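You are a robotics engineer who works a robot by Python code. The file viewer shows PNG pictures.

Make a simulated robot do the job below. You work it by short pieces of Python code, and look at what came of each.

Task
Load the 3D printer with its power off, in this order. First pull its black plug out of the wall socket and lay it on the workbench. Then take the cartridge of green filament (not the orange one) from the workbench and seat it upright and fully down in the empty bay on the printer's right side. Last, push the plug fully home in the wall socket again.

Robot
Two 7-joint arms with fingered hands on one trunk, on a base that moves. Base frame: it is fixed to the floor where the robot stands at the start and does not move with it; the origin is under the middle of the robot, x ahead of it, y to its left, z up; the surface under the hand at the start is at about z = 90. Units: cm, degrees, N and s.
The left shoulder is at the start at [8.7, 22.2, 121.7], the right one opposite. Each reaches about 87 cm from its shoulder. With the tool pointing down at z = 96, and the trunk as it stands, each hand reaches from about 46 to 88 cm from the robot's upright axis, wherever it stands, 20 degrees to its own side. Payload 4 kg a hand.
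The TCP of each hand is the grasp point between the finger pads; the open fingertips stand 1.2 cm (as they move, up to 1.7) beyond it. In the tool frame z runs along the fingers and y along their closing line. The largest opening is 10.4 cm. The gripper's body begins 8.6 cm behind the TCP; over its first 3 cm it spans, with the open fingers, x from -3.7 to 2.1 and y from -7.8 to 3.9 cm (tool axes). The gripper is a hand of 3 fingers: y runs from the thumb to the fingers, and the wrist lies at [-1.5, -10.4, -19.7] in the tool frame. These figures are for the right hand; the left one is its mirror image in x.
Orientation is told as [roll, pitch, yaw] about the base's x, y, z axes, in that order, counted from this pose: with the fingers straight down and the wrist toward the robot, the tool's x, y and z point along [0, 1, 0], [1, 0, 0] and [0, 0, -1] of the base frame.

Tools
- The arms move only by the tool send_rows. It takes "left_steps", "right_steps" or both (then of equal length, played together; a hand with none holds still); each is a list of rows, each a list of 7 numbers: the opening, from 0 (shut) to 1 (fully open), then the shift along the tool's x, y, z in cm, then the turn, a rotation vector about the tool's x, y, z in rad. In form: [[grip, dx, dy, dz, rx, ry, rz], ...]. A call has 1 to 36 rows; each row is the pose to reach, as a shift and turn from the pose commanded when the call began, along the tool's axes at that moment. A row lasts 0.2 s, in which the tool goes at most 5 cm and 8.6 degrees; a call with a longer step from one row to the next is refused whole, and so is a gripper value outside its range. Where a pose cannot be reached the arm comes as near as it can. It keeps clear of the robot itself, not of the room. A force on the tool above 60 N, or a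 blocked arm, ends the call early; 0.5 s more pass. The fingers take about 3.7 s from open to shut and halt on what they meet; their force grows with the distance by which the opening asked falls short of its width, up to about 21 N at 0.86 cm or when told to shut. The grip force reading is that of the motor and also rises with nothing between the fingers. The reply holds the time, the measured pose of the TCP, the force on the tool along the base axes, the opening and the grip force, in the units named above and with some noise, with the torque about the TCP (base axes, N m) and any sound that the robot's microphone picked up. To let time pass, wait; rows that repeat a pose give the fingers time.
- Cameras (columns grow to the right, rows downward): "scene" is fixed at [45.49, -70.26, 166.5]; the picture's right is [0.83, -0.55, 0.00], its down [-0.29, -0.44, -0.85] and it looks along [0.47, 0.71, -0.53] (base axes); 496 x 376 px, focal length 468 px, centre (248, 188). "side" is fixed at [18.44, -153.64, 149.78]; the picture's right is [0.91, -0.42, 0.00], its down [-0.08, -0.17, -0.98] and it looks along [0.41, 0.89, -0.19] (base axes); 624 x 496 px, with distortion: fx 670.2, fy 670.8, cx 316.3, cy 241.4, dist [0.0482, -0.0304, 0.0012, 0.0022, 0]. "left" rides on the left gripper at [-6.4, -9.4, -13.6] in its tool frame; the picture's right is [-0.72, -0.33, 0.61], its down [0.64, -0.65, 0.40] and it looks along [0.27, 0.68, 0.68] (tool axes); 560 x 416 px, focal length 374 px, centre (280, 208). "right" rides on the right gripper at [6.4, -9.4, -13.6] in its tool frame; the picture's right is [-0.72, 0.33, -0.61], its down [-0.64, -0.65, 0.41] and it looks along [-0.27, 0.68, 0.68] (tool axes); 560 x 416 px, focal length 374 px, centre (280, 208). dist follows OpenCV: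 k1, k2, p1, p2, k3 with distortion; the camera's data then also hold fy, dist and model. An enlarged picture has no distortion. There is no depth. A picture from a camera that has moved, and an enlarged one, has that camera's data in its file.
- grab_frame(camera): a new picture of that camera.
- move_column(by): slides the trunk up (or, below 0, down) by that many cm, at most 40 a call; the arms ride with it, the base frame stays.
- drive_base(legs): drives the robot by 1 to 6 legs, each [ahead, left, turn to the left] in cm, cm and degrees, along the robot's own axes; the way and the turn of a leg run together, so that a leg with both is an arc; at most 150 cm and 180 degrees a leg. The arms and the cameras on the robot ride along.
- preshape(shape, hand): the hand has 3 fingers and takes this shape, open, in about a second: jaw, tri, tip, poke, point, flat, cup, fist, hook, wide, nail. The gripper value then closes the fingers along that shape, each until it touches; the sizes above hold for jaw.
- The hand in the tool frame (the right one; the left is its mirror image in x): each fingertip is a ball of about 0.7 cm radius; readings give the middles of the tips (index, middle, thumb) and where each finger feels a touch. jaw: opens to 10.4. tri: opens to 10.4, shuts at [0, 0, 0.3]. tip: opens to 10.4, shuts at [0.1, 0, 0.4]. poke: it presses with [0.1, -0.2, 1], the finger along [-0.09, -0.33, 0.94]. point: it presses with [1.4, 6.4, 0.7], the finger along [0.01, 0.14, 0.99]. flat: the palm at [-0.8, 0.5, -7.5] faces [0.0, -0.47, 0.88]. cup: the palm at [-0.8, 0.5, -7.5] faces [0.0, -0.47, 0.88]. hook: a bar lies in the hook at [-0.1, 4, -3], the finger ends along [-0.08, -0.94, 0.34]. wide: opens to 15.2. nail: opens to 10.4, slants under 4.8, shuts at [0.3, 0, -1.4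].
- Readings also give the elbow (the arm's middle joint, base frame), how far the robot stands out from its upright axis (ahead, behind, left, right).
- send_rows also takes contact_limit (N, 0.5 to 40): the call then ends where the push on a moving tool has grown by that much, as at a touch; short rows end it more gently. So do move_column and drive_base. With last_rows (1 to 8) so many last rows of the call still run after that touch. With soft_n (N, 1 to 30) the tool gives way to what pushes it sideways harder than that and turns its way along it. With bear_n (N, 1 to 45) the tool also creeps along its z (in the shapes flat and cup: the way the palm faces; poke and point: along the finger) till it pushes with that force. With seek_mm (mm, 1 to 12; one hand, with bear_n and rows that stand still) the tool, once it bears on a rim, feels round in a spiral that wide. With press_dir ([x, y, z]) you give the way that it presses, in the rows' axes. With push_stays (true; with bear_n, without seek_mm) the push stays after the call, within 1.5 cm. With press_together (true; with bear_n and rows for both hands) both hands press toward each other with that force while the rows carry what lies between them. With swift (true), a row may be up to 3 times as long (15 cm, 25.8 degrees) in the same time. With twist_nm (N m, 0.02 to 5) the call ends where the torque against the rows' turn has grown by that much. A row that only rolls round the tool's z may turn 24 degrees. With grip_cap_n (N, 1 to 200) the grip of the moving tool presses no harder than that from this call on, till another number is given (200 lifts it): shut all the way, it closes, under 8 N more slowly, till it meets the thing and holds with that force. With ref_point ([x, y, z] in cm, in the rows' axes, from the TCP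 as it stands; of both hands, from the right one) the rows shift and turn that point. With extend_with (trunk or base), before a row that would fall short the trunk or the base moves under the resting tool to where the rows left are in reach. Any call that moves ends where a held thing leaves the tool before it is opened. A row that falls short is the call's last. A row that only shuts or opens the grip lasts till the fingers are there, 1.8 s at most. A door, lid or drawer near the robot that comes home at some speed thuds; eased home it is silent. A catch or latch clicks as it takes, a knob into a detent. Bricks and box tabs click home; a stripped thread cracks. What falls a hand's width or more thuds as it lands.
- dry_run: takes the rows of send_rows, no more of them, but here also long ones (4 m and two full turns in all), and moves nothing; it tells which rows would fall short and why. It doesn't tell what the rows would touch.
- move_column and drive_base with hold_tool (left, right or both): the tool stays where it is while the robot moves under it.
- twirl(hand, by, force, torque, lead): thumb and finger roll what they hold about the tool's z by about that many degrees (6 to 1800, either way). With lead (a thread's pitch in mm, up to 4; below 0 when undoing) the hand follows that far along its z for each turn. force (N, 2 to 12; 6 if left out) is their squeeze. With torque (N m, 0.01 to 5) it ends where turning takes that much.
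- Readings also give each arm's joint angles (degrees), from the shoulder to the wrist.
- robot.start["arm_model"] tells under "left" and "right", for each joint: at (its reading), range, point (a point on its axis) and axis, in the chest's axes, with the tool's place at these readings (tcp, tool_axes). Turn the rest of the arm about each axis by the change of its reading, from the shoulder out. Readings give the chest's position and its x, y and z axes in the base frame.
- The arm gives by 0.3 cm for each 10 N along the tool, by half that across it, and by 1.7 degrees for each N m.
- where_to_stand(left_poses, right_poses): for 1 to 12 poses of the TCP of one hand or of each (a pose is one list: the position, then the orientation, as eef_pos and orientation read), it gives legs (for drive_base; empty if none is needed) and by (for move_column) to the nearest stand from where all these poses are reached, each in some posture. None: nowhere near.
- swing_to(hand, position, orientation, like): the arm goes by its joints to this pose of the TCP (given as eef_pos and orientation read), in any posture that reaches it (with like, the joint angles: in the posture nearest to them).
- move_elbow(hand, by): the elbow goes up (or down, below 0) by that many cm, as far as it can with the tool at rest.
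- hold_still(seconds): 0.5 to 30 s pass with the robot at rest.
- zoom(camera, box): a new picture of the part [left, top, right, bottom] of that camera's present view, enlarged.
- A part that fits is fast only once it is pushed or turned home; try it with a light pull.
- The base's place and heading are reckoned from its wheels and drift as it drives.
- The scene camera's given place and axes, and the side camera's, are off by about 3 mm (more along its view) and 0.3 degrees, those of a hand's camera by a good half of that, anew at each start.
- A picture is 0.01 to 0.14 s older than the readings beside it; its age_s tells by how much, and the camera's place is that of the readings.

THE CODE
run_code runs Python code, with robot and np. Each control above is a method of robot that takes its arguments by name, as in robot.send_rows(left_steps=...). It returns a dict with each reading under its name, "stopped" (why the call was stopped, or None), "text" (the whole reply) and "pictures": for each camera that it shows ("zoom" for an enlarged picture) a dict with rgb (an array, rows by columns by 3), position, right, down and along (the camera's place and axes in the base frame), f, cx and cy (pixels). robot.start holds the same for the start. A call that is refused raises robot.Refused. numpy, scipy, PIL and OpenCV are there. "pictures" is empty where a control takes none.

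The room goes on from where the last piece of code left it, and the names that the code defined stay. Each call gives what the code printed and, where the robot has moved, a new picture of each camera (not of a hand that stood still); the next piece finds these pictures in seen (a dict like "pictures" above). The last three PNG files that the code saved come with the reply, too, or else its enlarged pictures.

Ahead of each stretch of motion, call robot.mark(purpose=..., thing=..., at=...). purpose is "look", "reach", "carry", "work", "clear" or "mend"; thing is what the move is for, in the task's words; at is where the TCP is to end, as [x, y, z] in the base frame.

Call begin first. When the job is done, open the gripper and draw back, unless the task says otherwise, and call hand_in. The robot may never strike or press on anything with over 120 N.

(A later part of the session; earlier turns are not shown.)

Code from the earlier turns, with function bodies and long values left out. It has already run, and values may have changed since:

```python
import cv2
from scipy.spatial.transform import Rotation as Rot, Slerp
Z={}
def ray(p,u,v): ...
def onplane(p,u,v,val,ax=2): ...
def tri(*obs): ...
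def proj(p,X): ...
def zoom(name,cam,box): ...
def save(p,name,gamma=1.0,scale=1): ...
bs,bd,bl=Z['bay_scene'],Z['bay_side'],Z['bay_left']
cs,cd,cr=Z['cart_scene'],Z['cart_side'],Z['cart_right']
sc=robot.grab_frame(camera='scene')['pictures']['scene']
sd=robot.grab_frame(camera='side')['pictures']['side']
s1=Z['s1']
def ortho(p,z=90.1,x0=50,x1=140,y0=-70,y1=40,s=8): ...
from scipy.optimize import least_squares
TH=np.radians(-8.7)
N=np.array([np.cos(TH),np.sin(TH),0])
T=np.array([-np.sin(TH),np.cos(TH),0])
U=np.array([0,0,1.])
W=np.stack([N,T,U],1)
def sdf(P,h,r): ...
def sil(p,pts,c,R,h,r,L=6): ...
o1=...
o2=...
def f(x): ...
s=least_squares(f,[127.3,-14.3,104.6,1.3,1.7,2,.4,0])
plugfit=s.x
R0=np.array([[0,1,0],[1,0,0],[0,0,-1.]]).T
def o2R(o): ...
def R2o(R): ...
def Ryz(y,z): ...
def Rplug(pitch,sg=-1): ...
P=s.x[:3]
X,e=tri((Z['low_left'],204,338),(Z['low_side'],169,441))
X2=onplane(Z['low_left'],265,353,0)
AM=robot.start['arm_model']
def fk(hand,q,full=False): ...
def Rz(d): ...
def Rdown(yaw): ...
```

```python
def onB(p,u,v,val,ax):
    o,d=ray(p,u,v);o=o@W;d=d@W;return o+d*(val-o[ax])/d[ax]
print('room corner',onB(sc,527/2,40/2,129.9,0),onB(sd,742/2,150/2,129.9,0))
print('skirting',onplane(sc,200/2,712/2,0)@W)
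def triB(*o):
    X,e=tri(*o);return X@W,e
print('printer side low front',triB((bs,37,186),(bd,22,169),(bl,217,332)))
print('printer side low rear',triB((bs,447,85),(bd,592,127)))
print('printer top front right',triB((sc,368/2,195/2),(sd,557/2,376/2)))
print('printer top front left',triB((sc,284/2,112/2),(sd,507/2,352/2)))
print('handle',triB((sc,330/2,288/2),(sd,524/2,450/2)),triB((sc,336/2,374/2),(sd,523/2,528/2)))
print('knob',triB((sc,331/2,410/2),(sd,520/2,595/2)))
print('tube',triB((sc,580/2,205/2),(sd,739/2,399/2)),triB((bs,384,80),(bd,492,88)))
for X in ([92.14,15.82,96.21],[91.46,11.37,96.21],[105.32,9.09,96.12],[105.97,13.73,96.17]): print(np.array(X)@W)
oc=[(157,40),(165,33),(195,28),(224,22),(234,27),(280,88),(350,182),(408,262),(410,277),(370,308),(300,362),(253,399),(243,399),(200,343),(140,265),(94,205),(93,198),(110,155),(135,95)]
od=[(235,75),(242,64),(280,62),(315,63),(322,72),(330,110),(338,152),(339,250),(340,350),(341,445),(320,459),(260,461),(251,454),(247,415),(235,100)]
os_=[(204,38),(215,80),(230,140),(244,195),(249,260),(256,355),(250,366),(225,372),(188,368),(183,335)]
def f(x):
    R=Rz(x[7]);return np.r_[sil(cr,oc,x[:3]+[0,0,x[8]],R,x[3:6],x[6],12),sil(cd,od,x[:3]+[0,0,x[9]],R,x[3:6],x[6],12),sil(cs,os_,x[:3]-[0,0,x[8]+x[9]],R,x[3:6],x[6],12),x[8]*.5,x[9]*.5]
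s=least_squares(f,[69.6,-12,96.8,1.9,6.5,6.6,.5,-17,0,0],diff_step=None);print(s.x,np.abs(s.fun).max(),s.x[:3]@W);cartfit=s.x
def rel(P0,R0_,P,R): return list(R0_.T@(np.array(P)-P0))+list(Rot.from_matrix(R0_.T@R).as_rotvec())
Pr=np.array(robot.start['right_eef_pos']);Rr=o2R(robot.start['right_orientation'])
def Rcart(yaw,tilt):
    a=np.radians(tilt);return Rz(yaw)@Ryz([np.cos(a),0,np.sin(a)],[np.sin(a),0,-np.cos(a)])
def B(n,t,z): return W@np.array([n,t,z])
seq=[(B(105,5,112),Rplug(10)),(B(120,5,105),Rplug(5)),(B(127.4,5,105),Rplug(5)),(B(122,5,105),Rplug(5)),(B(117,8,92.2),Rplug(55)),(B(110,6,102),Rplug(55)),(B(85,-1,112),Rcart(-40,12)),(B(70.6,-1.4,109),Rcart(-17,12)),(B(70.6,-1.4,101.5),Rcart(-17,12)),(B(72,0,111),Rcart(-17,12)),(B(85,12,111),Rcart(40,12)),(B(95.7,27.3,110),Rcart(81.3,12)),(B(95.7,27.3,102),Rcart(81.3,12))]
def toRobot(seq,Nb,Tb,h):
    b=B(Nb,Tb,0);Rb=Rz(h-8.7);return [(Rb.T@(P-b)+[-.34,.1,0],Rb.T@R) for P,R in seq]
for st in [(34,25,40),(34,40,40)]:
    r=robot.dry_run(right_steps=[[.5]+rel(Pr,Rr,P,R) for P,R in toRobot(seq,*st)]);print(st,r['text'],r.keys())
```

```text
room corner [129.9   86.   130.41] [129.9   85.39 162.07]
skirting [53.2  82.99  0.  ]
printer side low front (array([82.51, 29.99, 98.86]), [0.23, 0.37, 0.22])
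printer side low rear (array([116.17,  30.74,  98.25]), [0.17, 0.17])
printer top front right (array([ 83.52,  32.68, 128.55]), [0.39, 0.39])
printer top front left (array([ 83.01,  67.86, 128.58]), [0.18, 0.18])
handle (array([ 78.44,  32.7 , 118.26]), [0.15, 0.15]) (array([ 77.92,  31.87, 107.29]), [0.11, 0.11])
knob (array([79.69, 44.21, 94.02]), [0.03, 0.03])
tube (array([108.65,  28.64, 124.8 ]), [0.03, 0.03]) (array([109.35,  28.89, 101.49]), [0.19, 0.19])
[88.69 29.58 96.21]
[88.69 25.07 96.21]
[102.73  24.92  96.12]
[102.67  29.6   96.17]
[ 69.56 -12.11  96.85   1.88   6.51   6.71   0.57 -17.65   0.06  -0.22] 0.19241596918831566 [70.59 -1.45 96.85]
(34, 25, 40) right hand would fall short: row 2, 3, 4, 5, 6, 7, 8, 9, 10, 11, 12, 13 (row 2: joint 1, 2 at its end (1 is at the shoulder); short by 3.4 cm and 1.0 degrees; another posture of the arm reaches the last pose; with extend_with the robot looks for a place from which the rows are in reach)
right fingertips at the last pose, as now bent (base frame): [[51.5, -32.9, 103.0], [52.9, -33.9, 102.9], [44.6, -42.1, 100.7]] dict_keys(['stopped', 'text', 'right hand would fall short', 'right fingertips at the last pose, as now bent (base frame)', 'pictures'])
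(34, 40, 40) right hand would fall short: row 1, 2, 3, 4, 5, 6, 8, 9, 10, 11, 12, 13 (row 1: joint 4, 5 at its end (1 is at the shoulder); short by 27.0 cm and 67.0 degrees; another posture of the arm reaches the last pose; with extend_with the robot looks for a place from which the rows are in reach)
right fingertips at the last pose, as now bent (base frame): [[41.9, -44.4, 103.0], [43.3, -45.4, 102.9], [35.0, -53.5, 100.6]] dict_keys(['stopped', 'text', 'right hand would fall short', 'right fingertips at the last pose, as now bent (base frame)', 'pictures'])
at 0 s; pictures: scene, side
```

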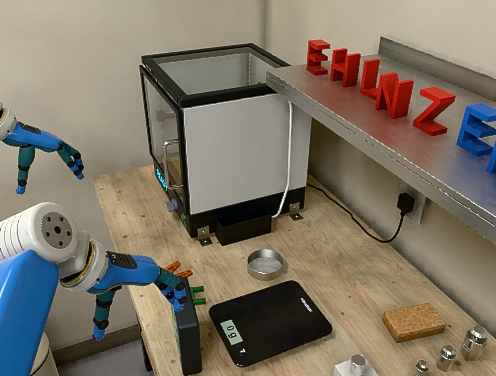

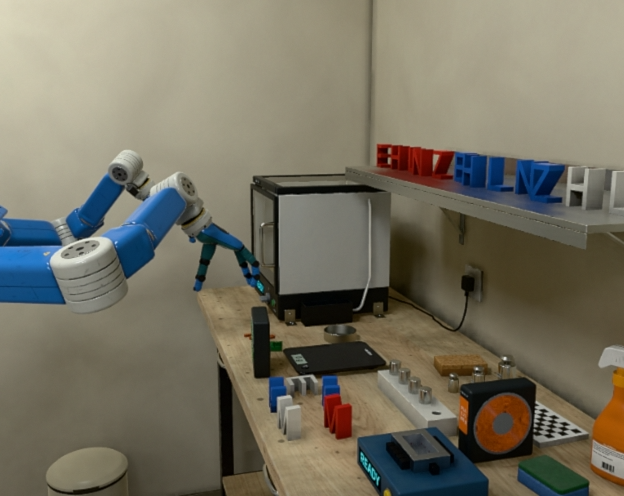

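```python
print('panel top front',triB((sc,369/2,217/2),(sd,559/2,391/2)))
CH=np.array(robot.start['chest position'])+[.34,-.1,0]
OFF=Pr-(fk('right',robot.start['right_joint angles'])[0]+np.array(robot.start['chest position']));print(OFF)
def ik(hand,P,R,q0,w=0.02,el=None):
    lo,hi=np.array(AM[hand]['range']).T
    def f(q):
        p,r,pts,_=fk(hand,q,True)
        e=np.r_[p-P,30*Rot.from_matrix(r@R.T).as_rotvec(),w*np.radians(q-q0)]
        return e
    s=least_squares(f,np.clip(q0,lo+.01,hi-.01),bounds=(lo,hi),max_nfev=60)
    return s.x,np.linalg.norm(s.fun[:6])
def sols(P,R,st,dz=0,n=30,hand='right'):
    (p,r),=toRobot([(P,R)],*st);p=p-np.array(robot.start['chest position'])-[0,0,dz]
    lo,hi=np.array(AM[hand]['range']).T;rng=np.random.default_rng(0);out=[]
    for i in range(n):
        q,e=ik(hand,p,r,rng.uniform(lo,hi))
        if e<.1:
            el=fk(hand,q,True)[2][3]+CH+[0,0,dz];el=(Rz(st[2]-8.7)@el+B(st[0],st[1],0))@W
            out.append((q,el,np.minimum(q-lo,hi-q).min()))
    out.sort(key=lambda a:-a[2]);return out
np.set_printoptions(precision=1,suppress=True,linewidth=160)
for st in [(34,12,42),(34,12,55)]:
  for P_,R_ in [seq[2],seq[4]]:
    print(st,P_)
    for q,el,m in sols(P_,R_,st)[:12]: print('  ',q,el,round(m))
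```

```text
panel top front (array([ 83.26,  31.38, 126.56]), [0.17, 0.17])
[ 0.31 -0.13 -0.5 ]
(34, 12, 42) [126.7 -14.3 105. ]
   [ 32.7  24.2  23.9  67.2 113.5  60.6 -24.8] [78.   4.8 98.8] 47
   [ 35.1  19.3  32.   67.4 106.5  55.5 -27. ] [77.2  7.3 98.6] 42
   [ 82.7   8.3 124.6  67.9 -43.   22.6  45.4] [ 78.7  23.5 116.6] 22
   [ 29.9  45.8  -8.8  67.  142.   77.9 -10.6] [ 81.8  -3.6 103.6] 22
   [ 41.7  11.   48.6  67.8 -88.2 -44.6 150.7] [76.1 12.4 99.6] 21
   [  58.5   70.1  -80.7   68.3    9.1  -86.3 -157.9] [ 86.9  -5.2 118.6] 14
   [ 87.6  12.6 135.1  67.7 -61.5  27.9  55.1] [ 79.8  22.9 119.5] 12
   [  59.7    2.3   82.8   68.3 -127.7  -24.9  161.8] [ 75.9  20.4 105.5] 10
   [  88.5   13.6  137.3   67.6  115.2  -29.2 -123.5] [ 80.1  22.7 120.1] 10
   [  52.    68.9  -68.9   68.2    3.1  -86.8 -162.4] [ 86.4  -5.9 116.5] 10
   [ 29.4  40.5  -0.6  67.  -45.  -74.4 165.3] [ 80.8  -1.9 101.9] 7
   [  77.6    5.2  114.7   68.1  159.3  -19.3 -149.1] [ 77.7  23.6 113.7] 5
(34, 12, 42) [116.9  -9.8  92.2]
   [ 37.3   9.9  37.6  76.8 124.6  87.1 -74.4] [74.5 11.7 97.8] 28
   [ 47.4   0.3  57.6  77.3 -71.9 -74.4  99.3] [ 73.1  18.  100.5] 23
   [ 86.2   0.  121.7  77.3  52.7  35.4 -72.9] [ 75.1  27.  117.4] 23
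   [ 49.2  -0.8  60.8  77.4 105.7  72.3 -81.4] [ 73.   18.9 101.1] 22
   [ 80.9  -2.7 112.5  77.5  64.1  40.5 -78. ] [ 74.2  26.9 114.5] 20
   [  79.6   -3.2  110.4   77.5 -113.7  -41.7  101.1] [ 74.1  26.8 113.9] 20
   [ 79.4  -3.3 110.   77.5  66.8  42.  -79.1] [ 74.   26.7 113.7] 20
   [  72.4   -5.1   98.7   77.6 -102.7  -48.7   97.9] [ 73.3  25.9 110.4] 18
   [ 69.4  -5.4  93.8  77.7  81.4  51.7 -82.9] [ 73.1  25.3 109. ] 18
   [ 68.1  -5.5  91.8  77.7 -97.  -52.9  96.9] [ 73.   25.  108.5] 18
   [ 90.7   3.3 129.9  77.1  40.   31.3 -65.8] [ 76.   26.7 120. ] 17
   [  41.3   64.9  -46.1   77.  -149.7  100.   -20.5] [ 85.3  -6.8 112.8] 14
(34, 12, 55) [126.7 -14.3 105. ]
   [ 27.7  21.3  52.4  77.1 107.6  48.4 -35.8] [76.8 12.2 96.6] 44
   [ 19.   30.5  37.4  76.7 119.9  60.2 -29.3] [78.1  6.  96.8] 44
   [ 17.7  32.4  34.8  76.6 122.1  62.2 -27.9] [78.4  4.9 97.1] 42
   [ 39.4  14.4  70.   77.5 -86.7 -34.4 140.4] [76.3 18.8 98.8] 32
   [  57.8   89.4  -95.9   77.7   19.8  -84.  -145.5] [ 88.3  -2.1 124. ] 26
   [ 79.   20.9 126.8  77.1 -65.2  17.1  68.6] [ 80.5  28.5 116.5] 20
   [  38.5   88.4  -68.8   77.5   12.5  -86.1 -152.5] [ 87.7  -4.2 121.1] 19
   [  79.8   21.6  128.1   77.1  112.   -18.1 -109.9] [ 80.7  28.5 117. ] 19
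   [ 79.8  21.6 128.1  77.1 -67.9  18.1  70. ] [ 80.7  28.5 117. ] 19
   [  59.4   12.2   98.1   77.7 -125.9  -13.9  154.9] [ 77.4  26.3 106.1] 17
   [  8.5  56.1   6.   76.  148.7  80.1  -9. ] [ 82.4  -4.4 104.1] 15
   [  84.4   25.9  135.7   76.9   99.6  -24.3 -105.1] [ 81.8  27.8 119.9] 11
(34, 12, 55) [116.9  -9.8  92.2]
   [ 33.1  12.4  57.2  86.5 121.9  82.3 -83.8] [74.3 17.3 96.5] 33
   [  77.4    9.6  116.3   86.6 -105.6  -35.8   88.6] [ 76.   31.9 114.2] 31
   [ 68.1   6.1 103.8  86.9 -93.1 -46.   86. ] [ 74.8  30.7 109.3] 29
   [ 53.4   4.9  84.5  87.  101.6  61.4 -92.6] [ 73.7  26.7 102.7] 28
   [ 60.4   4.8  93.7  87.   94.9  54.1 -93.8] [ 74.1  28.9 105.7] 28
   [  79.7   10.9  119.5   86.6 -109.5  -33.2   90.1] [ 76.4  32.  115.6] 28
   [  31.8   88.8  -55.3   86.4 -131.1   89.5   -7.5] [ 87.3  -5.3 120.8] 26
   [ 82.4  12.7 123.3  86.5  65.   30.1 -87.5] [ 76.9  32.  117.2] 24
   [ 84.1  13.9 125.7  86.4  61.   28.1 -85.5] [ 77.3  31.9 118.2] 21
   [ 86.5  15.9 129.2  86.3  54.2  25.4 -81.6] [ 77.8  31.7 119.7] 18
   [ 86.6  16.  129.3  86.3  54.   25.3 -81.5] [ 77.9  31.7 119.8] 18
   [ 87.9  17.1 131.3  86.2  49.7  23.9 -78.8] [ 78.2  31.5 120.6] 16
at 0 s; pictures: none, as the robot has not moved
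```

```python
def swivel(pts):
    s,e,w=pts[1],pts[3],pts[5];a=(w-s)/np.linalg.norm(w-s);u=U-a*(U@a);u/=np.linalg.norm(u);rt=np.cross(a,u);v=e-s
    return np.degrees(np.arctan2(v@rt,v@u))   # 0 up, 90 out to the right
def iks(P,R,q0,sw,hand='right'):
    def f(q):
        p,r,pts,_=fk(hand,q,True)
        return np.r_[p-P,30*Rot.from_matrix(r@R.T).as_rotvec(),.1*((swivel(pts)-sw+180)%360-180),.002*np.radians(q-q0)]
    s=least_squares(f,q0,max_nfev=60,method='lm');return s.x,np.linalg.norm(s.fun[:6])
q0=np.array(robot.start['right_joint angles']);print('start swivel',swivel(fk('right',q0,True)[2]),swivel(fk('left',robot.start['left_joint angles'],True)[2]))
def scan(P,R,st,dz,qs,sws):
    (p,r),=toRobot([(P,R)],*st);p=p-np.array(robot.start['chest position'])-[0,0,dz];q=np.array(qs,float)
    for sw in sws:
        for k in range(4):
            q,e=iks(p,r,q,sw)
            if e<.02: break
        el=fk('right',q,True)[2][3]+CH+[0,0,dz];el=(Rz(st[2]-8.7)@el+B(st[0],st[1],0))@W
        print('   sw',sw,q,el,round(e,2))
for st in [(34,10,42),(34,0,50),(30,0,60)]:
  for P_,R_ in [(B(127.4,5,105),Rplug(10)),(B(117,8,92.2),Rplug(60))]:
    print(st,P_@W);scan(P_,R_,st,0,[50,80,-80,75,-160,85,20],[90,70,50,30,10,-10])
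```

```text
start swivel 97.53511319198007 -126.34282144156822
(34, 10, 42) [127.4   5.  105. ]
   sw 90 [  47.4   64.9  -54.7   67.4 -180.8   87.6    6.2] [ 86.1  -7.2 114.3] 0.0
   sw 70 [  62.6   69.1  -83.2   67.8 -165.1   86.2   17.6] [ 87.2  -5.9 119.6] 0.0
   sw 50 [  79.2   67.4 -113.1   67.7 -150.    81.7   28.3] [ 87.7  -2.8 124.2] 0.0
   sw 30 [  91.5   60.6 -139.    67.1 -135.4   74.8   37.5] [ 87.4   1.5 127.6] 0.0
   sw 10 [  98.1   51.1 -159.9   66.7 -121.2   66.1   44.8] [ 86.5   6.4 129.3] 0.0
   sw -10 [ 100.4   40.3 -177.8   66.5 -106.9   56.1   49.9] [ 85.   11.5 129.3] 0.0
(34, 10, 42) [117.    8.   92.2]
   sw 90 [  50.4   64.7  -56.9   71.8 -140.1   98.9  -21.4] [ 86.5  -6.4 115.1] 0.0
   sw 70 [  66.6   68.6  -85.8   72.2 -123.6   89.8  -13.3] [ 87.5  -4.9 120.8] 0.0
   sw 50 [  83.8   66.3 -115.6   71.9 -108.3   78.8   -7.9] [ 87.6  -1.7 125.8] 0.0
   sw 30 [  96.    58.9 -140.8   71.4  -92.9   67.1   -5.7] [ 87.    2.9 129.4] 0.0
   sw 10 [ 102.6   48.6 -161.1   71.   -76.1   55.4   -7. ] [ 85.6   8.1 131.3] 0.0
   sw -10 [ 104.7   37.2 -178.4   70.8  -55.8   44.9  -13.1] [ 83.7  13.3 131.3] 0.0
(34, 0, 50) [127.4   5.  105. ]
   sw 90 [  48.8   63.7  -55.4   62.8 -179.1   92.1    6.9] [ 88.1  -8.9 114.3] 0.0
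   sw 70 [  62.7   67.6  -83.1   63.1 -162.1   90.4   17.6] [ 88.9  -7.6 119.2] 0.0
   sw 50 [  77.9   66.1 -112.1   63.  -145.7   85.6   27.3] [ 88.9  -4.7 123.5] 0.0
   sw 30 [  89.4   60.  -137.6   62.5 -129.9   78.4   35.2] [ 88.2  -0.8 126.6] 0.0
   sw 10 [  95.9   51.1 -158.8   62.1 -114.3   69.6   40.9] [ 86.7   3.6 128.2] 0.0
   sw -10 [  98.1   41.  -177.1   61.9  -98.5   59.7   44.1] [ 84.8   8.  128.2] 0.0
(34, 0, 50) [117.    8.   92.2]
   sw 90 [  52.3   63.   -57.9   65.8 -138.   101.4  -18.3] [ 88.3  -7.7 115.1] 0.0
   sw 70 [  66.8   66.5  -85.7   66.2 -120.6   92.7  -11.1] [ 89.   -6.3 120.3] 0.0
   sw 50 [  82.2   64.5 -114.3   66.  -104.3   82.2   -6.8] [ 88.7  -3.3 124.9] 0.0
   sw 30 [  93.5   57.9 -139.2   65.5  -87.9   71.2   -5.6] [ 87.6   0.7 128.2] 0.0
   sw 10 [  99.8   48.5 -159.9   65.1  -70.1   60.6   -7.9] [ 85.8   5.2 129.9] 0.0
   sw -10 [ 101.9   38.  -177.7   64.9  -49.5   51.3  -14.5] [ 83.4   9.8 129.9] 0.0
(30, 0, 60) [127.4   5.  105. ]
   sw 90 [  35.7   71.4  -41.7   56.8 -179.8   84.7    5.7] [ 84.9  -6.1 114.1] 0.0
   sw 70 [  49.1   76.9  -70.7   57.4 -163.5   83.3   15.5] [ 85.7  -5.  118.5] 0.0
   sw 50 [  67.    77.4 -104.1   57.5 -147.7   79.1   24.8] [ 85.9  -2.4 122.5] 0.0
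   sw 30 [  81.6   72.5 -134.2   56.9 -132.2   72.7   32.6] [ 85.5   1.2 125.3] 0.0
   sw 10 [  89.3   64.5 -157.9   56.4 -116.8   64.7   38.4] [ 84.5   5.3 126.8] 0.0
   sw -10 [  91.8   55.3 -177.3   56.2 -100.9   55.8   41.8] [ 83.1   9.4 126.8] 0.0
(30, 0, 60) [117.    8.   92.2]
   sw 90 [  38.7   71.7  -44.3   61.4 -139.4   96.9  -23.7] [ 85.2  -5.3 115. ] 0.0
   sw 70 [  53.9   77.2  -74.4   62.  -122.2   88.9  -16.8] [ 85.9  -4.1 119.8] 0.0
   sw 50 [  73.1   76.9 -108.6   61.9 -105.8   79.1  -12.4] [ 85.8  -1.3 124.1] 0.0
   sw 30 [  87.6   71.  -138.1   61.3  -89.3   68.6  -11. ] [ 85.1   2.5 127.2] 0.0
   sw 10 [  94.8   62.2 -161.    60.9  -71.2   58.5  -13. ] [ 83.7   6.9 128.8] 0.0
   sw -10 [  96.8   52.2 -179.6   60.7  -50.3   49.7  -19.1] [ 81.9  11.3 128.8] 0.0
at 0 s; pictures: none, as the robot has not moved
```

```python
import time
res=[]
t0=time.time()
for n in (112,118,123,128,140):
  for t in (-25,-17,-10,-2,5):
    r=robot.where_to_stand(right_poses=[list(B(n,t,105))+list(R2o(Rplug(15)))])
    L=r.get('legs')
    if L is None: print(n,t,r['text']);continue
    L=np.array(L);b=np.array([L[0,0]-.34,L[0,1]+.1,0])@W
    print(n,t,b[:2],round(L[:,2].sum()+8.8),r['by'])
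    if time.time()-t0>100: break
```

```text
112 -25 [29.3  4.6] 9 -10.0
112 -17 [29.3  4.6] 9 -10.0
112 -10 [36.7  5.7] 9 0.0
112 -2 [36.7  5.7] 9 0.0
112 5 [34.4 20.5] 9 0.0
118 -25 [36.7  5.7] 9 0.0
118 -17 [36.7  5.7] 9 0.0
118 -10 [35.6 13.1] 9 -10.0
118 -2 [35.6 13.1] 24 0.0
118 5 [35.6 13.1] 24 0.0
123 -25 [35.6 13.1] 24 -10.0
123 -17 [35.6 13.1] 24 -10.0
123 -10 [35.6 13.1] 24 -10.0
123 -2 [35.6 13.1] 24 -10.0
123 5 [34.4 20.5] 39 0.0
128 -25 [37.9 -1.7] 69 0.0
128 -17 [36.7  5.7] 69 0.0
128 -10 [36.7  5.7] 69 0.0
128 -2 [36.7  5.7] 69 0.0
128 5 [36.7  5.7] 69 0.0
140 -25 [37.9 -1.7] 69 -10.0
140 -17 [37.9 -1.7] 69 -10.0
140 -10 [37.9 -1.7] 69 -10.0
140 -2 [37.9 -1.7] 69 -10.0
140 5 [36.7  5.7] 69 -10.0
at 0 s; pictures: scene, side
```

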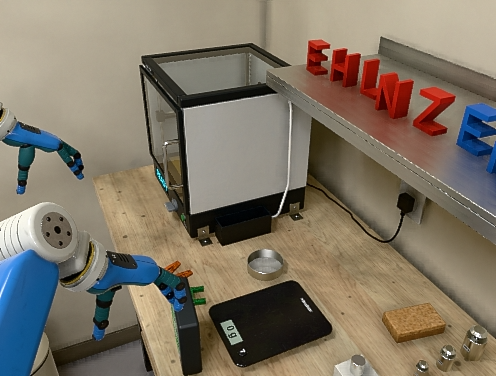

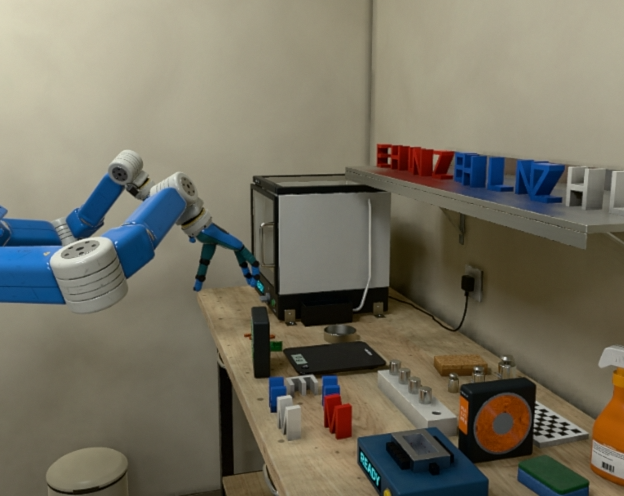

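```python
ST=(32,8,48)
for P_,R_ in [(B(113,5,111),Rplug(15)),(B(127.2,5,105),Rplug(15)),(B(117,8,92.2),Rplug(65))]:
    print(P_@W);scan(P_,R_,ST,0,[60,80,-80,85,-160,85,20],[80,70,60,50,40])
(p1,r1),=toRobot([(B(113,5,111),Rplug(15))],*ST);print(p1,R2o(r1))
sq=[(B(113,5,111),Rplug(15)),(B(127.2,5,105),Rplug(15)),(B(122,5,105),Rplug(15)),(B(117,8,92.2),Rplug(65))]
print(robot.dry_run(right_steps=[[.5]+rel(Pr,Rr,P,R) for P,R in toRobot(sq,*ST)])['text'])
print('bin',triB((sc,10/2,700/2),(sd,175/2,935/2)))
```

```text
[113.   5. 111.]
   sw 80 [  39.5   88.5  -50.9  107.2 -163.   110.6   10.2] [ 83.5 -14.2 122.1] 0.0
   sw 70 [  62.    92.2  -79.1  107.8 -155.2  107.5   18.7] [ 83.8 -12.8 126.4] 0.0
   sw 60 [  89.2   91.3 -112.3  107.6 -148.3  103.4   26.7] [ 83.8 -10.7 130.6] 0.0
   sw 50 [ 108.    86.4 -136.6  106.9 -141.6   98.4   33.8] [ 83.5  -8.1 134.1] 0.0
   sw 40 [ 118.1   79.7 -152.1  106.3 -135.2   93.    39.9] [ 83.   -5.  137.1] 0.0
[127.2   5.  105. ]
   sw 80 [  50.4   72.7  -63.3   65.8 -167.9   85.1    6.7] [ 85.9  -6.3 117.7] 0.0
   sw 70 [  59.1   74.6  -79.2   66.  -160.3   83.6   12.2] [ 86.3  -5.5 120.2] 0.0
   sw 60 [  68.6   74.8  -95.8   66.  -152.8   81.3   17.4] [ 86.5  -4.2 122.7] 0.0
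   sw 50 [  77.8   73.4 -111.9   65.8 -145.5   78.3   22.4] [ 86.6  -2.5 124.9] 0.0
   sw 40 [  85.4   70.7 -126.7   65.5 -138.2   74.9   26.9] [ 86.5  -0.5 126.7] 0.0
[117.    8.   92.2]
   sw 80 [  54.9   70.3  -66.9   64.7 -127.7   93.8  -24.4] [ 86.3  -4.3 118.1] 0.0
   sw 70 [  63.2   71.8  -82.2   64.9 -119.4   89.2  -21.3] [ 86.6  -3.4 120.6] 0.0
   sw 60 [  72.    71.8  -98.    64.9 -111.3   84.1  -18.9] [ 86.7  -2.2 123. ] 0.0
   sw 50 [  80.2   70.3 -113.2   64.7 -103.2   78.7  -17.3] [ 86.7  -0.5 125.2] 0.0
   sw 40 [  87.2   67.5 -127.3   64.4  -95.1   73.3  -16.4] [ 86.5   1.4 127. ] 0.0
[ 51.6 -62.1 111. ] [  75.    0. -138.]
every row is in reach
right fingertips at the last pose, as now bent (base frame): [[52.6, -67.3, 92.2], [51.5, -66.3, 91.4], [60.9, -59.0, 92.1]]
bin (array([25. , 69.8, 33.4]), [0.69, 0.69])
at 0 s; pictures: scene, side
```

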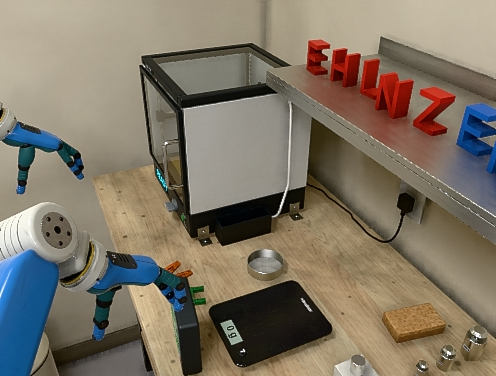

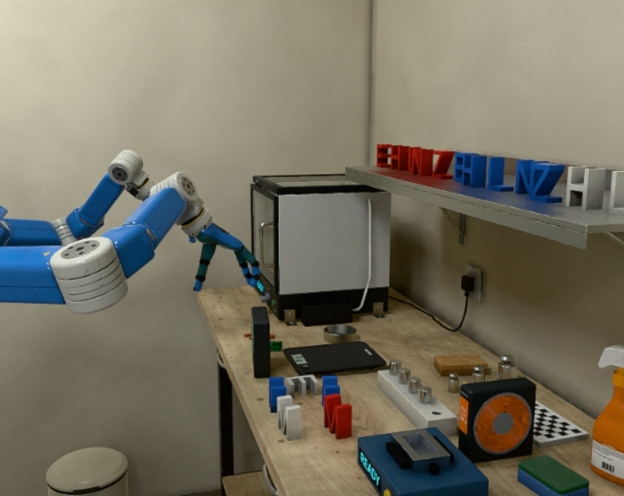

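```python
from scipy.interpolate import PchipInterpolator
from scipy.spatial.transform import RotationSpline
np.set_printoptions(precision=2,suppress=True,linewidth=160)
last=robot.start
def cur(): return np.array(last['right_eef_pos']),o2R(last['right_orientation'])
def show(r):
    global last
    last=r;P,R=cur()
    print('stopped',r['stopped'],'t',r['time_s'],'| TCP base',P,'bench',P@W,'ori',r['right_orientation'])
    print(' F bench',np.array(r['right_ft_force'])@W,'M',np.array(r['right_wrist_torque'])@W,'width',r['right_width'],'grip',r['right_gripper_force'],'tips',r['right_fingertips'])
    print(' q',r['right_joint angles'],'elbow',np.array(r['right_elbow'])@W,'base',r['robot x, y, heading'],'chest',r['chest position'])
    for k in r:
        if k not in robot.start: print(' ',k,':',r[k])
def path(wps,g0,g1=None,v=3.,w=7.,start=None,nmin=3,gfrac=1.):
    P0,R_0=start if start is not None else cur();g1=g0 if g1 is None else g1
    Ps=np.array([P0]+[p for p,_ in wps]);Rs=Rot.from_matrix([R_0]+[r for _,r in wps])
    d=np.maximum(np.linalg.norm(np.diff(Ps,axis=0),axis=1)/v,np.degrees((Rs[:-1].inv()*Rs[1:]).magnitude())/w)+1e-4
    s=np.r_[0,np.cumsum(d)];fp=PchipInterpolator(s,Ps);fr=Slerp(s,Rs)
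    n=max(nmin,int(np.ceil(s[-1]))+3);sp=np.minimum(1,np.minimum(np.arange(1,n+1),np.arange(n,0,-1))/4.);u=np.minimum(np.cumsum(sp)/sp.sum(),1)
    return [[float(g0+(g1-g0)*min(1,(i+1)/n/gfrac))]+[float(a) for a in rel(P0,R_0,fp(x*s[-1]),fr(x*s[-1]).as_matrix())] for i,x in enumerate(u)]
rows=path([(p1,r1)],1,.56)
print(len(rows),robot.dry_run(right_steps=rows)['text'])
robot.mark(purpose='reach',thing='black plug',at=[float(a) for a in p1])
show(robot.send_rows(right_steps=rows))
```

```text
25 every row is in reach
right fingertips at the last pose, as now bent (base frame): [[47.5, -66.2, 111.5], [47.2, -66.0, 109.9], [56.0, -58.2, 111.0]]
stopped None t 4.1 | TCP base [ 54.32 -46.56 112.16] bench [ 60.74 -37.81 112.16] ori [49.6, -24.0, -88.1]
 F bench [ 0.21 -0.07  0.2 ] M [0.03 0.03 0.02] width 7.51 grip 0.1 tips [[0.66, 4.47, 0.41], [-1.17, 4.59, 0.45], [0.01, -4.55, 0.28]]
 q [81.4, 101.1, -95.2, 133.4, -164.0, 91.0, -21.2] elbow [ 23.08 -49.38 130.68] base [-0.34, 0.1, 0.1] chest [0.25, -0.01, 120.89]
  right hand out of reach, approached as far as the arm can : row 16 (row 16: joint 5 at its end (1 is at the shoulder); short by 1.6 cm and 5.0 degrees)
  right joints allow a turn about the tool's z of : [250.0, 0.0]
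at 4 s; pictures: scene, right, side
```

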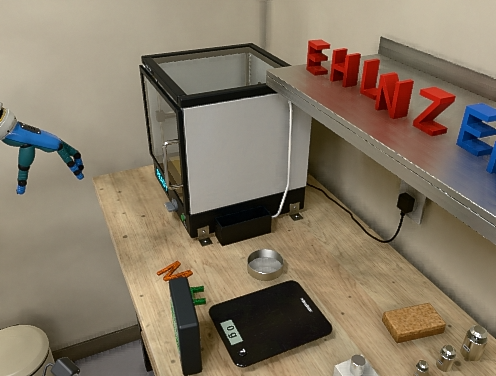

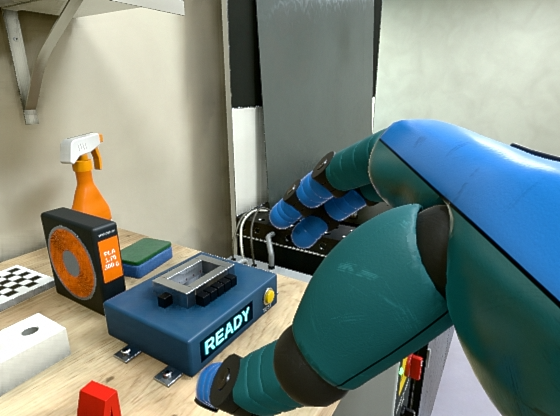

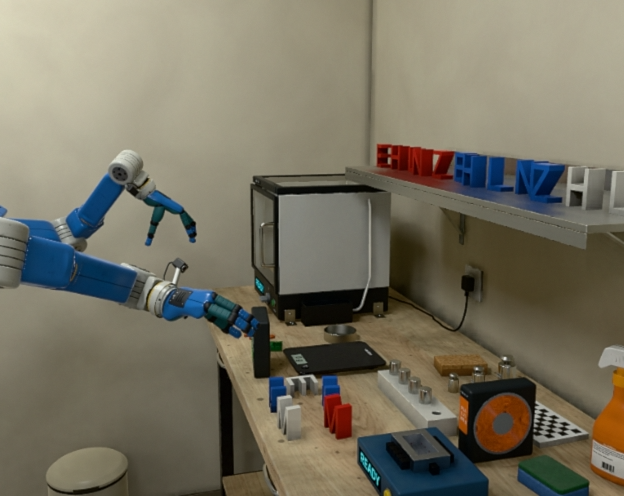

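```python
robot.mark(purpose='reach',thing='black plug',at=[float(a) for a in p1])
show(robot.swing_to(hand='right',position=[float(a) for a in p1],orientation=[float(a) for a in R2o(r1)],like=[92,91,-116,107.5,-147,103,28]))
print(robot.dry_run(right_steps=[[.5]+rel(*cur(),P,R) for P,R in toRobot(sq[1:],*ST)])['text'])
print(last['stands out'],last['left_eef_pos'])
```

```text
stopped None t 6.3 | TCP base [ 51.71 -61.94 110.89] bench [ 60.48 -53.41 110.89] ori [75.1, 0.0, -137.9]
 F bench [-0.69 -0.11  0.  ] M [ 0.04 -0.04  0.03] width 7.51 grip 0.1 tips [[0.66, 4.47, 0.41], [-1.07, 4.48, 0.47], [0.01, -4.55, 0.28]]
 q [90.2, 92.0, -112.6, 108.6, -148.3, 103.9, 26.6] elbow [ 27.79 -47.   130.56] base [-0.34, 0.1, 0.1] chest [0.32, -0.05, 120.64]
every row is in reach
right fingertips at the last pose, as now bent (base frame): [[53.6, -66.7, 92.2], [52.6, -65.5, 91.5], [59.9, -60.3, 92.0]]
[64.8, 34.3, 50.9, 66.5] [57.27, 21.52, 115.69]
at 6 s; pictures: scene, right, side
```

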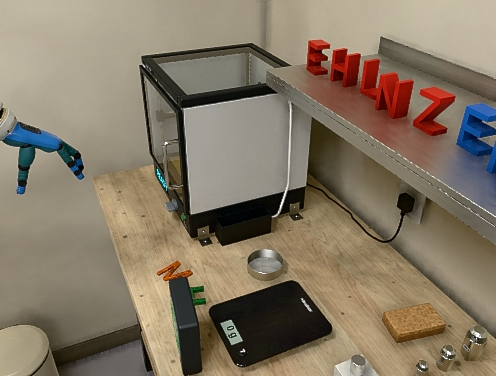

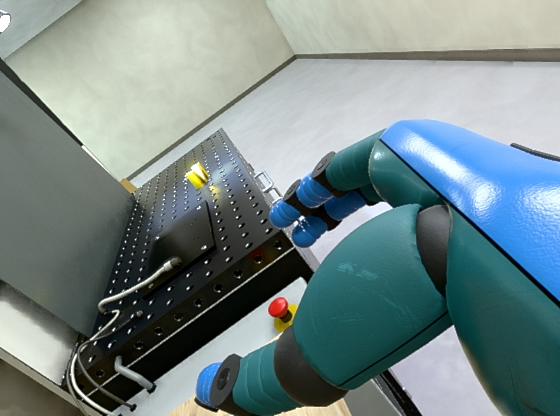

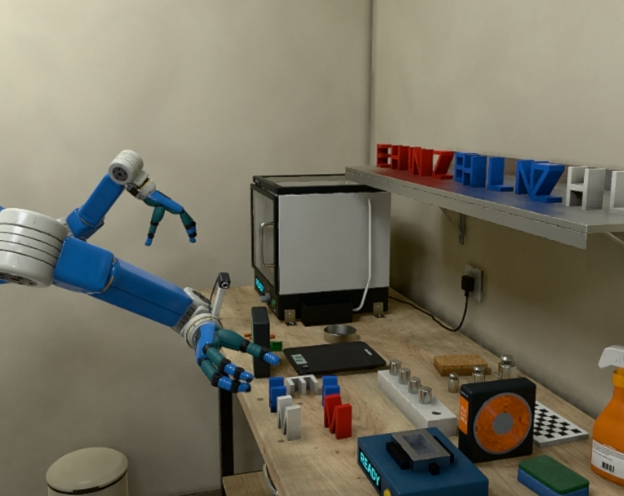

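```python
def box(lo,hi,yaw=0): lo=np.array(lo,float);hi=np.array(hi,float);return ((lo+hi)/2,(hi-lo)/2,Rz(yaw))
OB={'cart':(np.array([70.6,-1.45,96.85]),np.array([1.9,6.5,6.7]),Rz(-9)),'printer':box([81.5,30.2,90],[117,68,129.5]),'handle':box([77.3,31,106],[82,34,119]),'shelf':box([100.4,-74,131],[130,26.5,144]),'wall':box([129.9,-200,0],[140,90,250]),'lwall':box([-100,83,0],[140,95,250]),'bench':box([63.5,-100,86],[130,74,90.2]),'clutter':box([66,-70,90],[126,-9,98]),'bay':box([88.7,25,90],[102.7,30,96.2]),'scale':box([77,-10,90],[101,8,92.5]),'dish':box([91,9,90],[101,19,93])}
def armpts(hand,q,st,dz=0):
    P,R,pts,_=fk(hand,q,True);m=1 if hand=='right' else -1
    tl=lambda v:P+R@np.array([v[0]*m,v[1],v[2]])
    segs=[('upper',pts[1],pts[3],7),('elbow',pts[3],pts[3],8.5),('fore',pts[3],pts[5],6),('wrist',pts[5],tl([-1.5,-4,-11.5]),5),('finger',tl([0,-1,-9]),tl([0,4.5,-4.5]),2.8),('finger',tl([0,4.5,-4.5]),tl([0,4.5,-1]),2.3),('thumb',tl([0,-4,-8]),tl([0,-4.5,0]),1.6),('cam',tl([6.4,-9.4,-13.6]),tl([7,-11,-15]),3)]
    out=[]
    for n,a,b,r in segs:
        X=np.linspace(a,b,12)+CH+[0,0,dz-.5];out.append((n,X@Rz(st[2]).T+[st[0],st[1],0],r))
    return out
def clear(hand,q,st,dz=0,skip=()):
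    res=[]
    for k,(c,h,R) in OB.items():
        if k in skip: continue
        res.append(min((round(float(sdf((X-c)@R,h,0).min()-r),1),k,n) for n,X,r in armpts(hand,q,st,dz)))
    return sorted(res)[:3]
def stnow():
    x,y,h=last['robot x, y, heading'];b=np.array([x,y,0])@W;return (b[0],b[1],h+8.7)
def Vm(th): return np.eye(2) if abs(th)<1e-6 else np.array([[np.sin(th),-(1-np.cos(th))],[1-np.cos(th),np.sin(th)]])/th
def leg(a,b):
    d=Rz(-a[2])[:2,:2]@(np.array(b[:2])-a[:2]);u=np.linalg.solve(Vm(np.radians(b[2]-a[2])),d);return [float(u[0]),float(u[1]),float(b[2]-a[2])]
def along(a,L,s):
    d=Rz(a[2])[:2,:2]@Vm(np.radians(L[2]*s))@np.array(L[:2])*s;return (a[0]+d[0],a[1]+d[1],a[2]+L[2]*s)
L=leg(stnow(),ST);print(L);mn=99
for s_ in np.linspace(0,1,9):
    st=along(stnow(),L,s_);a=clear('right',last['right_joint angles'],st);b=clear('left',last['left_joint angles'],st);mn=min(mn,a[0][0],b[0][0]);print(np.array(st),a[:2],b[:2])
if mn>3:
    robot.mark(purpose='reach',thing='black plug',at=[float(a) for a in B(113,5,111)])
    show(robot.drive_base(legs=[L]))
```

```text
[32.87763038646465, -8.557473574863078, 39.2]
[-0.35  0.05  8.8 ] [(11.8, 'clutter', 'thumb'), (19.3, 'bench', 'thumb')] [(17.2, 'handle', 'finger'), (21.4, 'printer', 'finger')]
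[ 3.89 -0.2  13.7 ] [(10.2, 'clutter', 'wrist'), (17.4, 'bench', 'wrist')] [(15.9, 'handle', 'finger'), (20.0, 'printer', 'finger')]
[ 8.13 -0.08 18.6 ] [(9.5, 'clutter', 'wrist'), (13.8, 'cart', 'fore')] [(15.8, 'handle', 'finger'), (19.0, 'printer', 'finger')]
[12.35  0.39 23.5 ] [(9.0, 'cart', 'fore'), (9.5, 'clutter', 'wrist')] [(17.4, 'handle', 'finger'), (18.4, 'printer', 'finger')]
[16.51  1.23 28.4 ] [(7.0, 'cart', 'fore'), (9.5, 'clutter', 'wrist')] [(18.2, 'printer', 'finger'), (20.0, 'lwall', 'elbow')]
[20.59  2.42 33.3 ] [(8.8, 'cart', 'fore'), (9.5, 'clutter', 'wrist')] [(18.3, 'lwall', 'elbow'), (18.4, 'printer', 'finger')]
[24.55  3.95 38.2 ] [(9.0, 'shelf', 'cam'), (9.7, 'clutter', 'wrist')] [(16.6, 'lwall', 'elbow'), (19.0, 'printer', 'finger')]
[28.36  5.82 43.1 ] [(7.0, 'shelf', 'cam'), (11.0, 'clutter', 'finger')] [(15.1, 'lwall', 'elbow'), (20.0, 'printer', 'finger')]
[32.  8. 48.] [(6.3, 'shelf', 'cam'), (8.8, 'printer', 'fore')] [(11.9, 'lwall', 'finger'), (21.5, 'printer', 'finger')]
stopped None t 9.0 | TCP base [112.12 -13.3  110.87] bench [112.84   3.81 110.87] ori [74.9, -0.3, -99.3]
 F bench [-0.37 -0.26 -0.7 ] M [-0.    0.01 -0.03] width 7.51 grip 0.0 tips [[0.66, 4.47, 0.41], [-1.07, 4.48, 0.47], [0.01, -4.55, 0.28]]
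 q [90.1, 92.0, -112.6, 108.6, -148.3, 103.9, 26.6] elbow [ 83.04 -11.85 130.72] base [32.56, 2.91, 38.7] chest [33.33, 3.03, 120.62]
at 9 s; pictures: scene, right, left, side
```

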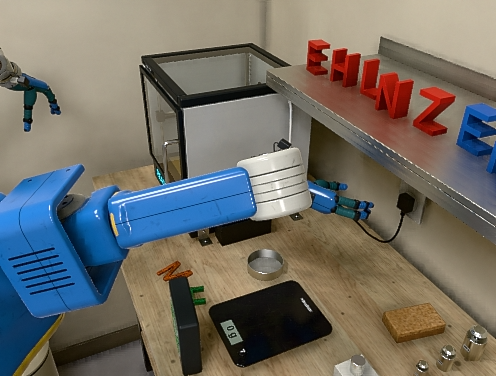

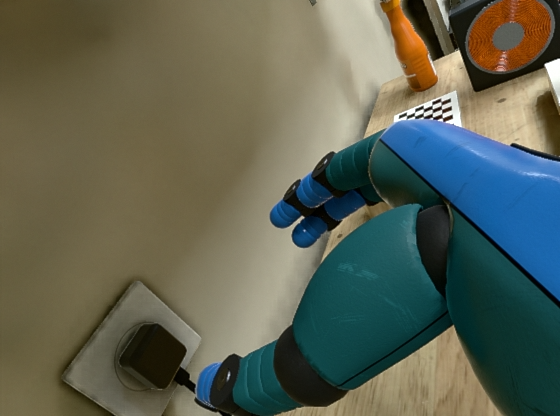

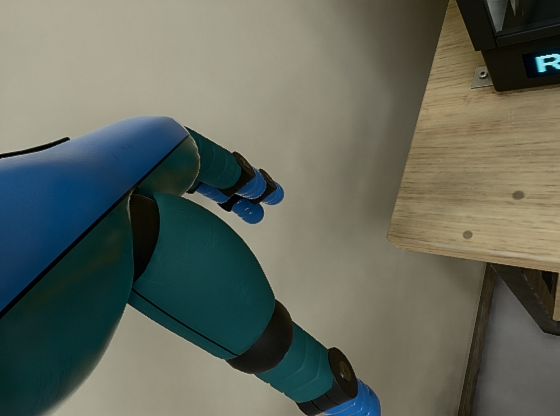

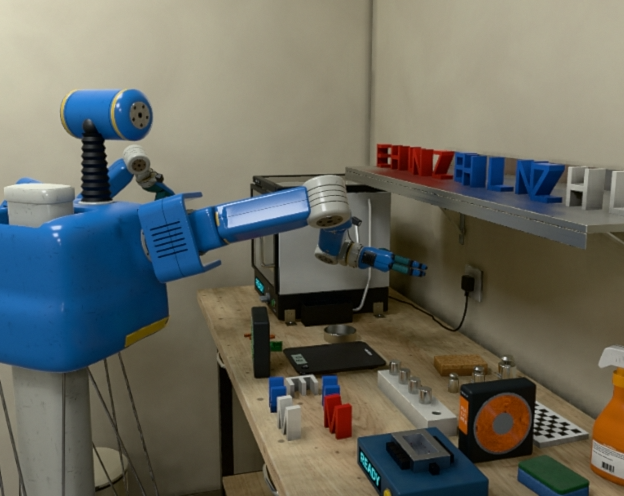

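```python
zoom('p_r1','right',[50,270,230,416]);zoom('f_sc1','scene',[325,165,435,245]);zoom('f_sd1','side',[400,240,490,312])
save(Z['p_r1'],'a.png',.5,2);save(Z['f_sc1'],'b.png',.6,2);save(Z['f_sd1'],'c.png',.6,2)
pose1=cur();tips1=np.array(last['right_fingertips'])
print({a:b for a,b in Z['p_r1'].items() if a!='rgb'});print({a:b for a,b in Z['f_sc1'].items() if a!='rgb'})
X=pose1[0]+tips1@pose1[1].T
print(2*proj(Z['f_sc1'],X),2*proj(Z['f_sd1'],X),2*proj(Z['p_r1'],plugfit[:3]))
```

```text
{'position': array([102.28,  -2.16, 120.51]), 'right': array([-0.82, -0.2 , -0.53]), 'down': array([ 0.33,  0.61, -0.73]), 'along': array([ 0.47, -0.77, -0.43]), 'f': 1066.2, 'cx': 678.9, 'cy': -176.7, 'age_s': 0.031}
{'position': array([ 45.49, -70.26, 166.5 ]), 'right': array([ 0.83, -0.55,  0.  ]), 'down': array([-0.29, -0.44, -0.85]), 'along': array([ 0.47,  0.71, -0.53]), 'f': 2109.6, 'cx': -347.2, 'cy': 111.3, 'age_s': 0.084}
[[456.06 399.42]
 [432.27 463.6 ]
 [217.07 235.78]] [[392.4  375.38]
 [369.81 468.07]
 [174.32 303.84]] [[620.03 570.26]]
at 9 s; pictures: a.png, b.png, c.png
```

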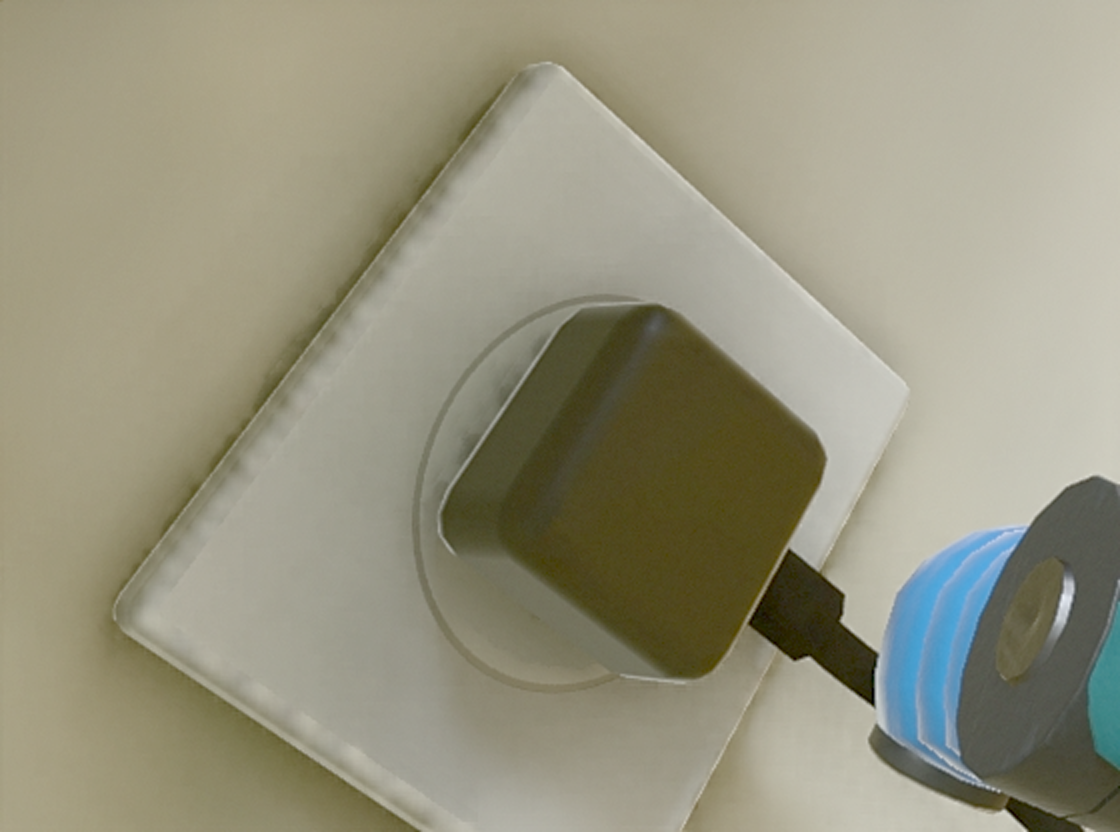

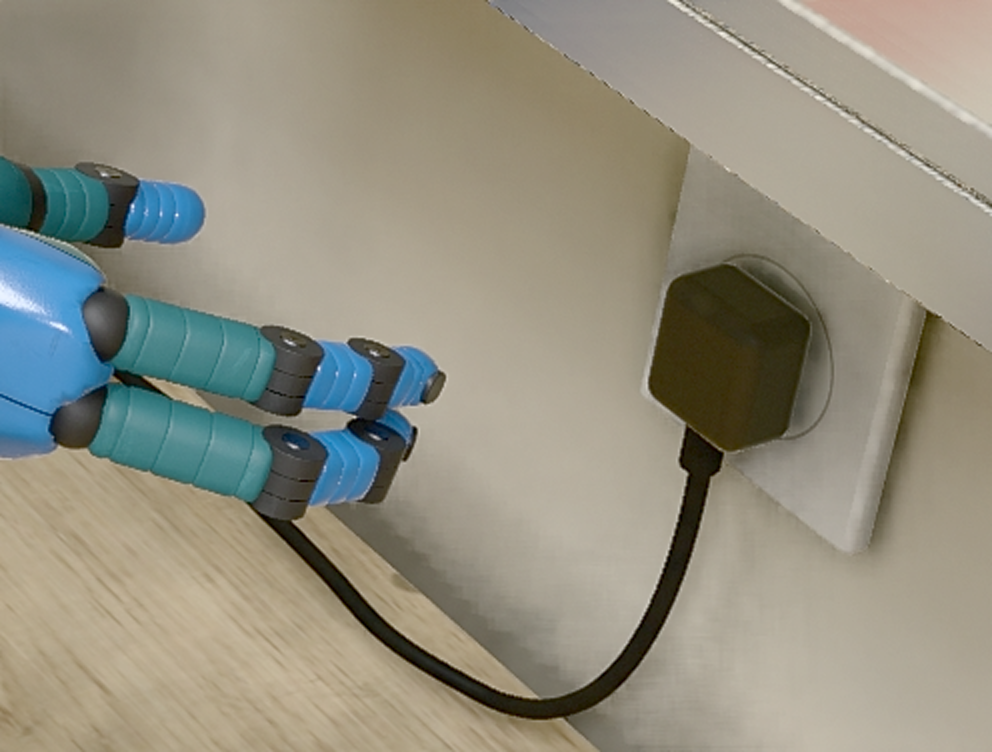

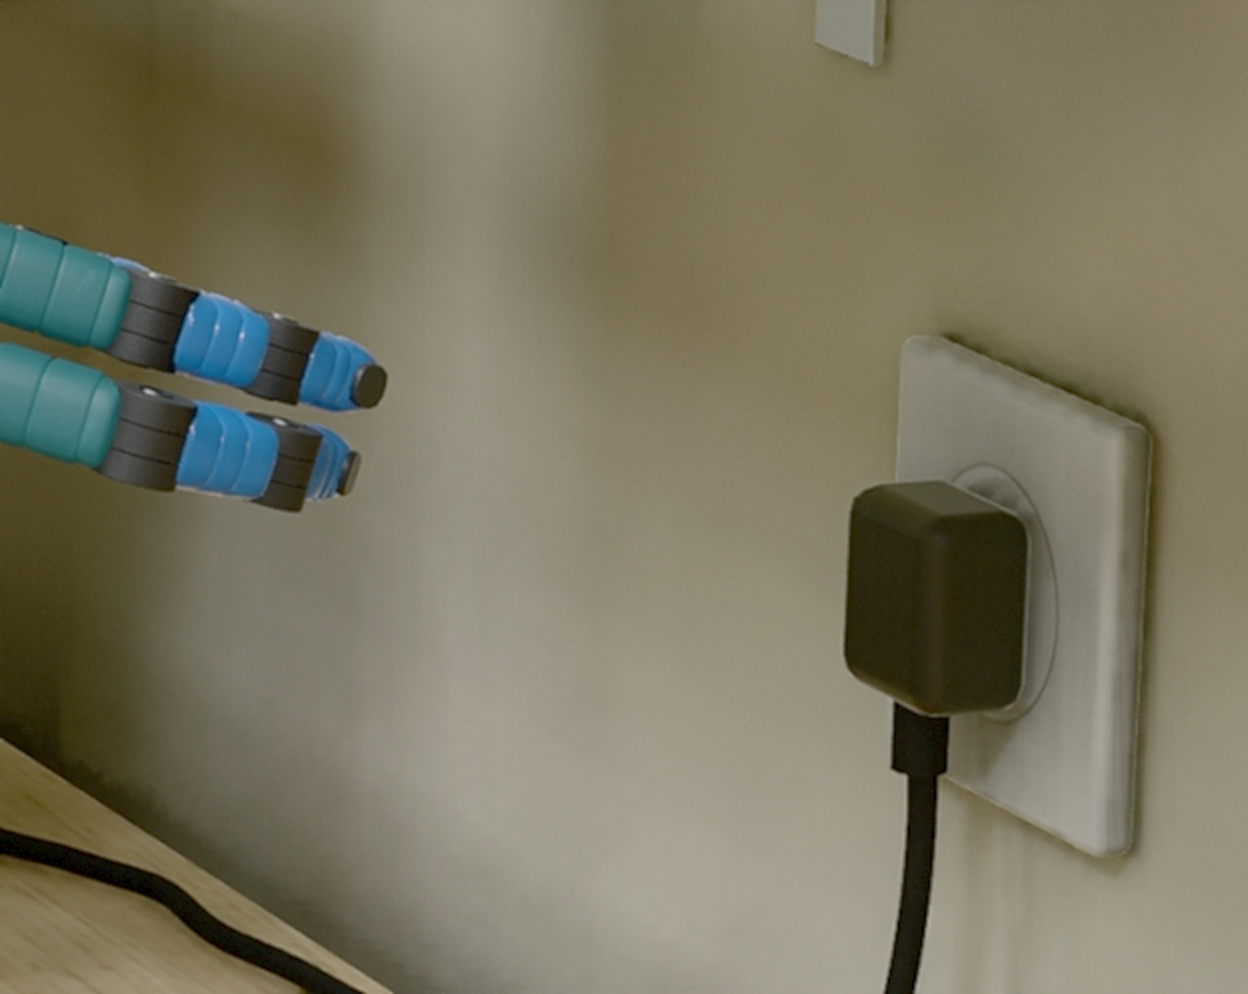

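```python
Xi,e=tri((Z['f_sc1'],412/2,374/2),(Z['f_sd1'],345/2,373/2));print('index cam-odo',(Xi-X[0])@W,e)
PH=plugfit[3:6].copy();PRAD=plugfit[6]
o3=np.array([(582,308),(620,304),(655,303),(675,312),(740,368),(812,432),(826,455),(820,482),(785,555),(745,628),(718,668),(695,680),(660,678),(455,553),(441,525),(447,492),(500,415),(565,322)])/2
s=least_squares(lambda x:sil(Z['p_r1'],o3,x,W,PH,PRAD),plugfit[:3]);print('plug odo',s.x@W,np.abs(s.fun).max())
# plate
pl_sd=np.array([(535,138),(555,127),(585,128),(730,190),(875,254),(891,275),(877,570),(862,850),(850,874),(820,877),(700,820),(595,765),(525,300),(511,690)])/2
pl_sc=np.array([(408,30),(372,220),(332,412),(380,457),(480,532),(650,668),(680,674),(694,660),(740,480),(787,295)])/2
pl_r=np.array([(545,62),(520,72),(330,325),(122,592),(114,614),(125,632),(270,730),(410,826),(690,820),(770,665),(830,552),(908,402),(905,385),(740,232),(565,70)])/2
def f(x):
    R=Rz(x[11])@W
    return np.r_[sil(Z['plug_scene2'],pl_sc,x[:3]+[0,0,x[7]],W,x[3:6],x[6]),sil(Z['plug_side2'],pl_sd,x[:3]-[0,0,x[7]],W,x[3:6],x[6]),sil(Z['p_r1'],pl_r,x[8:11],R,x[3:6],x[6]),
      sil(Z['plug_scene2'],o1,x[:3]+[0,0,x[7]]+W@x[12:15],W,x[15:18],x[18]),sil(Z['plug_side2'],o2,x[:3]-[0,0,x[7]]+W@x[12:15],W,x[15:18],x[18]),sil(Z['p_r1'],o3,x[8:11]+R@x[12:15],R,x[15:18],x[18])]
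c=B(129.3,5,105)
s=least_squares(f,np.r_[c,.5,4.2,4.2,.3,.1,c,0,-1.7,0,0,PH,PRAD]);x=s.x
print('plate fixed',x[:3]@W,'half',x[3:7],'odo',x[8:11]@W,'yaw',x[11],'plug rel',x[12:15],'plug half',x[15:19],np.abs(s.fun).max(),s.fun.std())
joint=x.copy();print('plug odo',(x[8:11]+Rz(x[11])@W@x[12:15])@W,'fixed',x[:3]@W+x[12:15])
```

```text
index cam-odo [-0.15  1.52 -0.24] [0.09, 0.09]
plug odo [127.82   4.04 105.23] 0.04500532970863569
plate fixed [129.34   4.99 104.99] half [ 0.3   4.14  4.13 -0.2 ] odo [129.45   4.05 105.26] yaw 1.6596795576549177 plug rel [-1.67  0.05 -0.02] plug half [1.19 1.73 1.97 0.57] 0.0665775084673878 0.023362625467263334
plug odo [127.78   4.06 105.25] fixed [127.67   5.05 104.98]
at 9 s; pictures: none, as the robot has not moved
```

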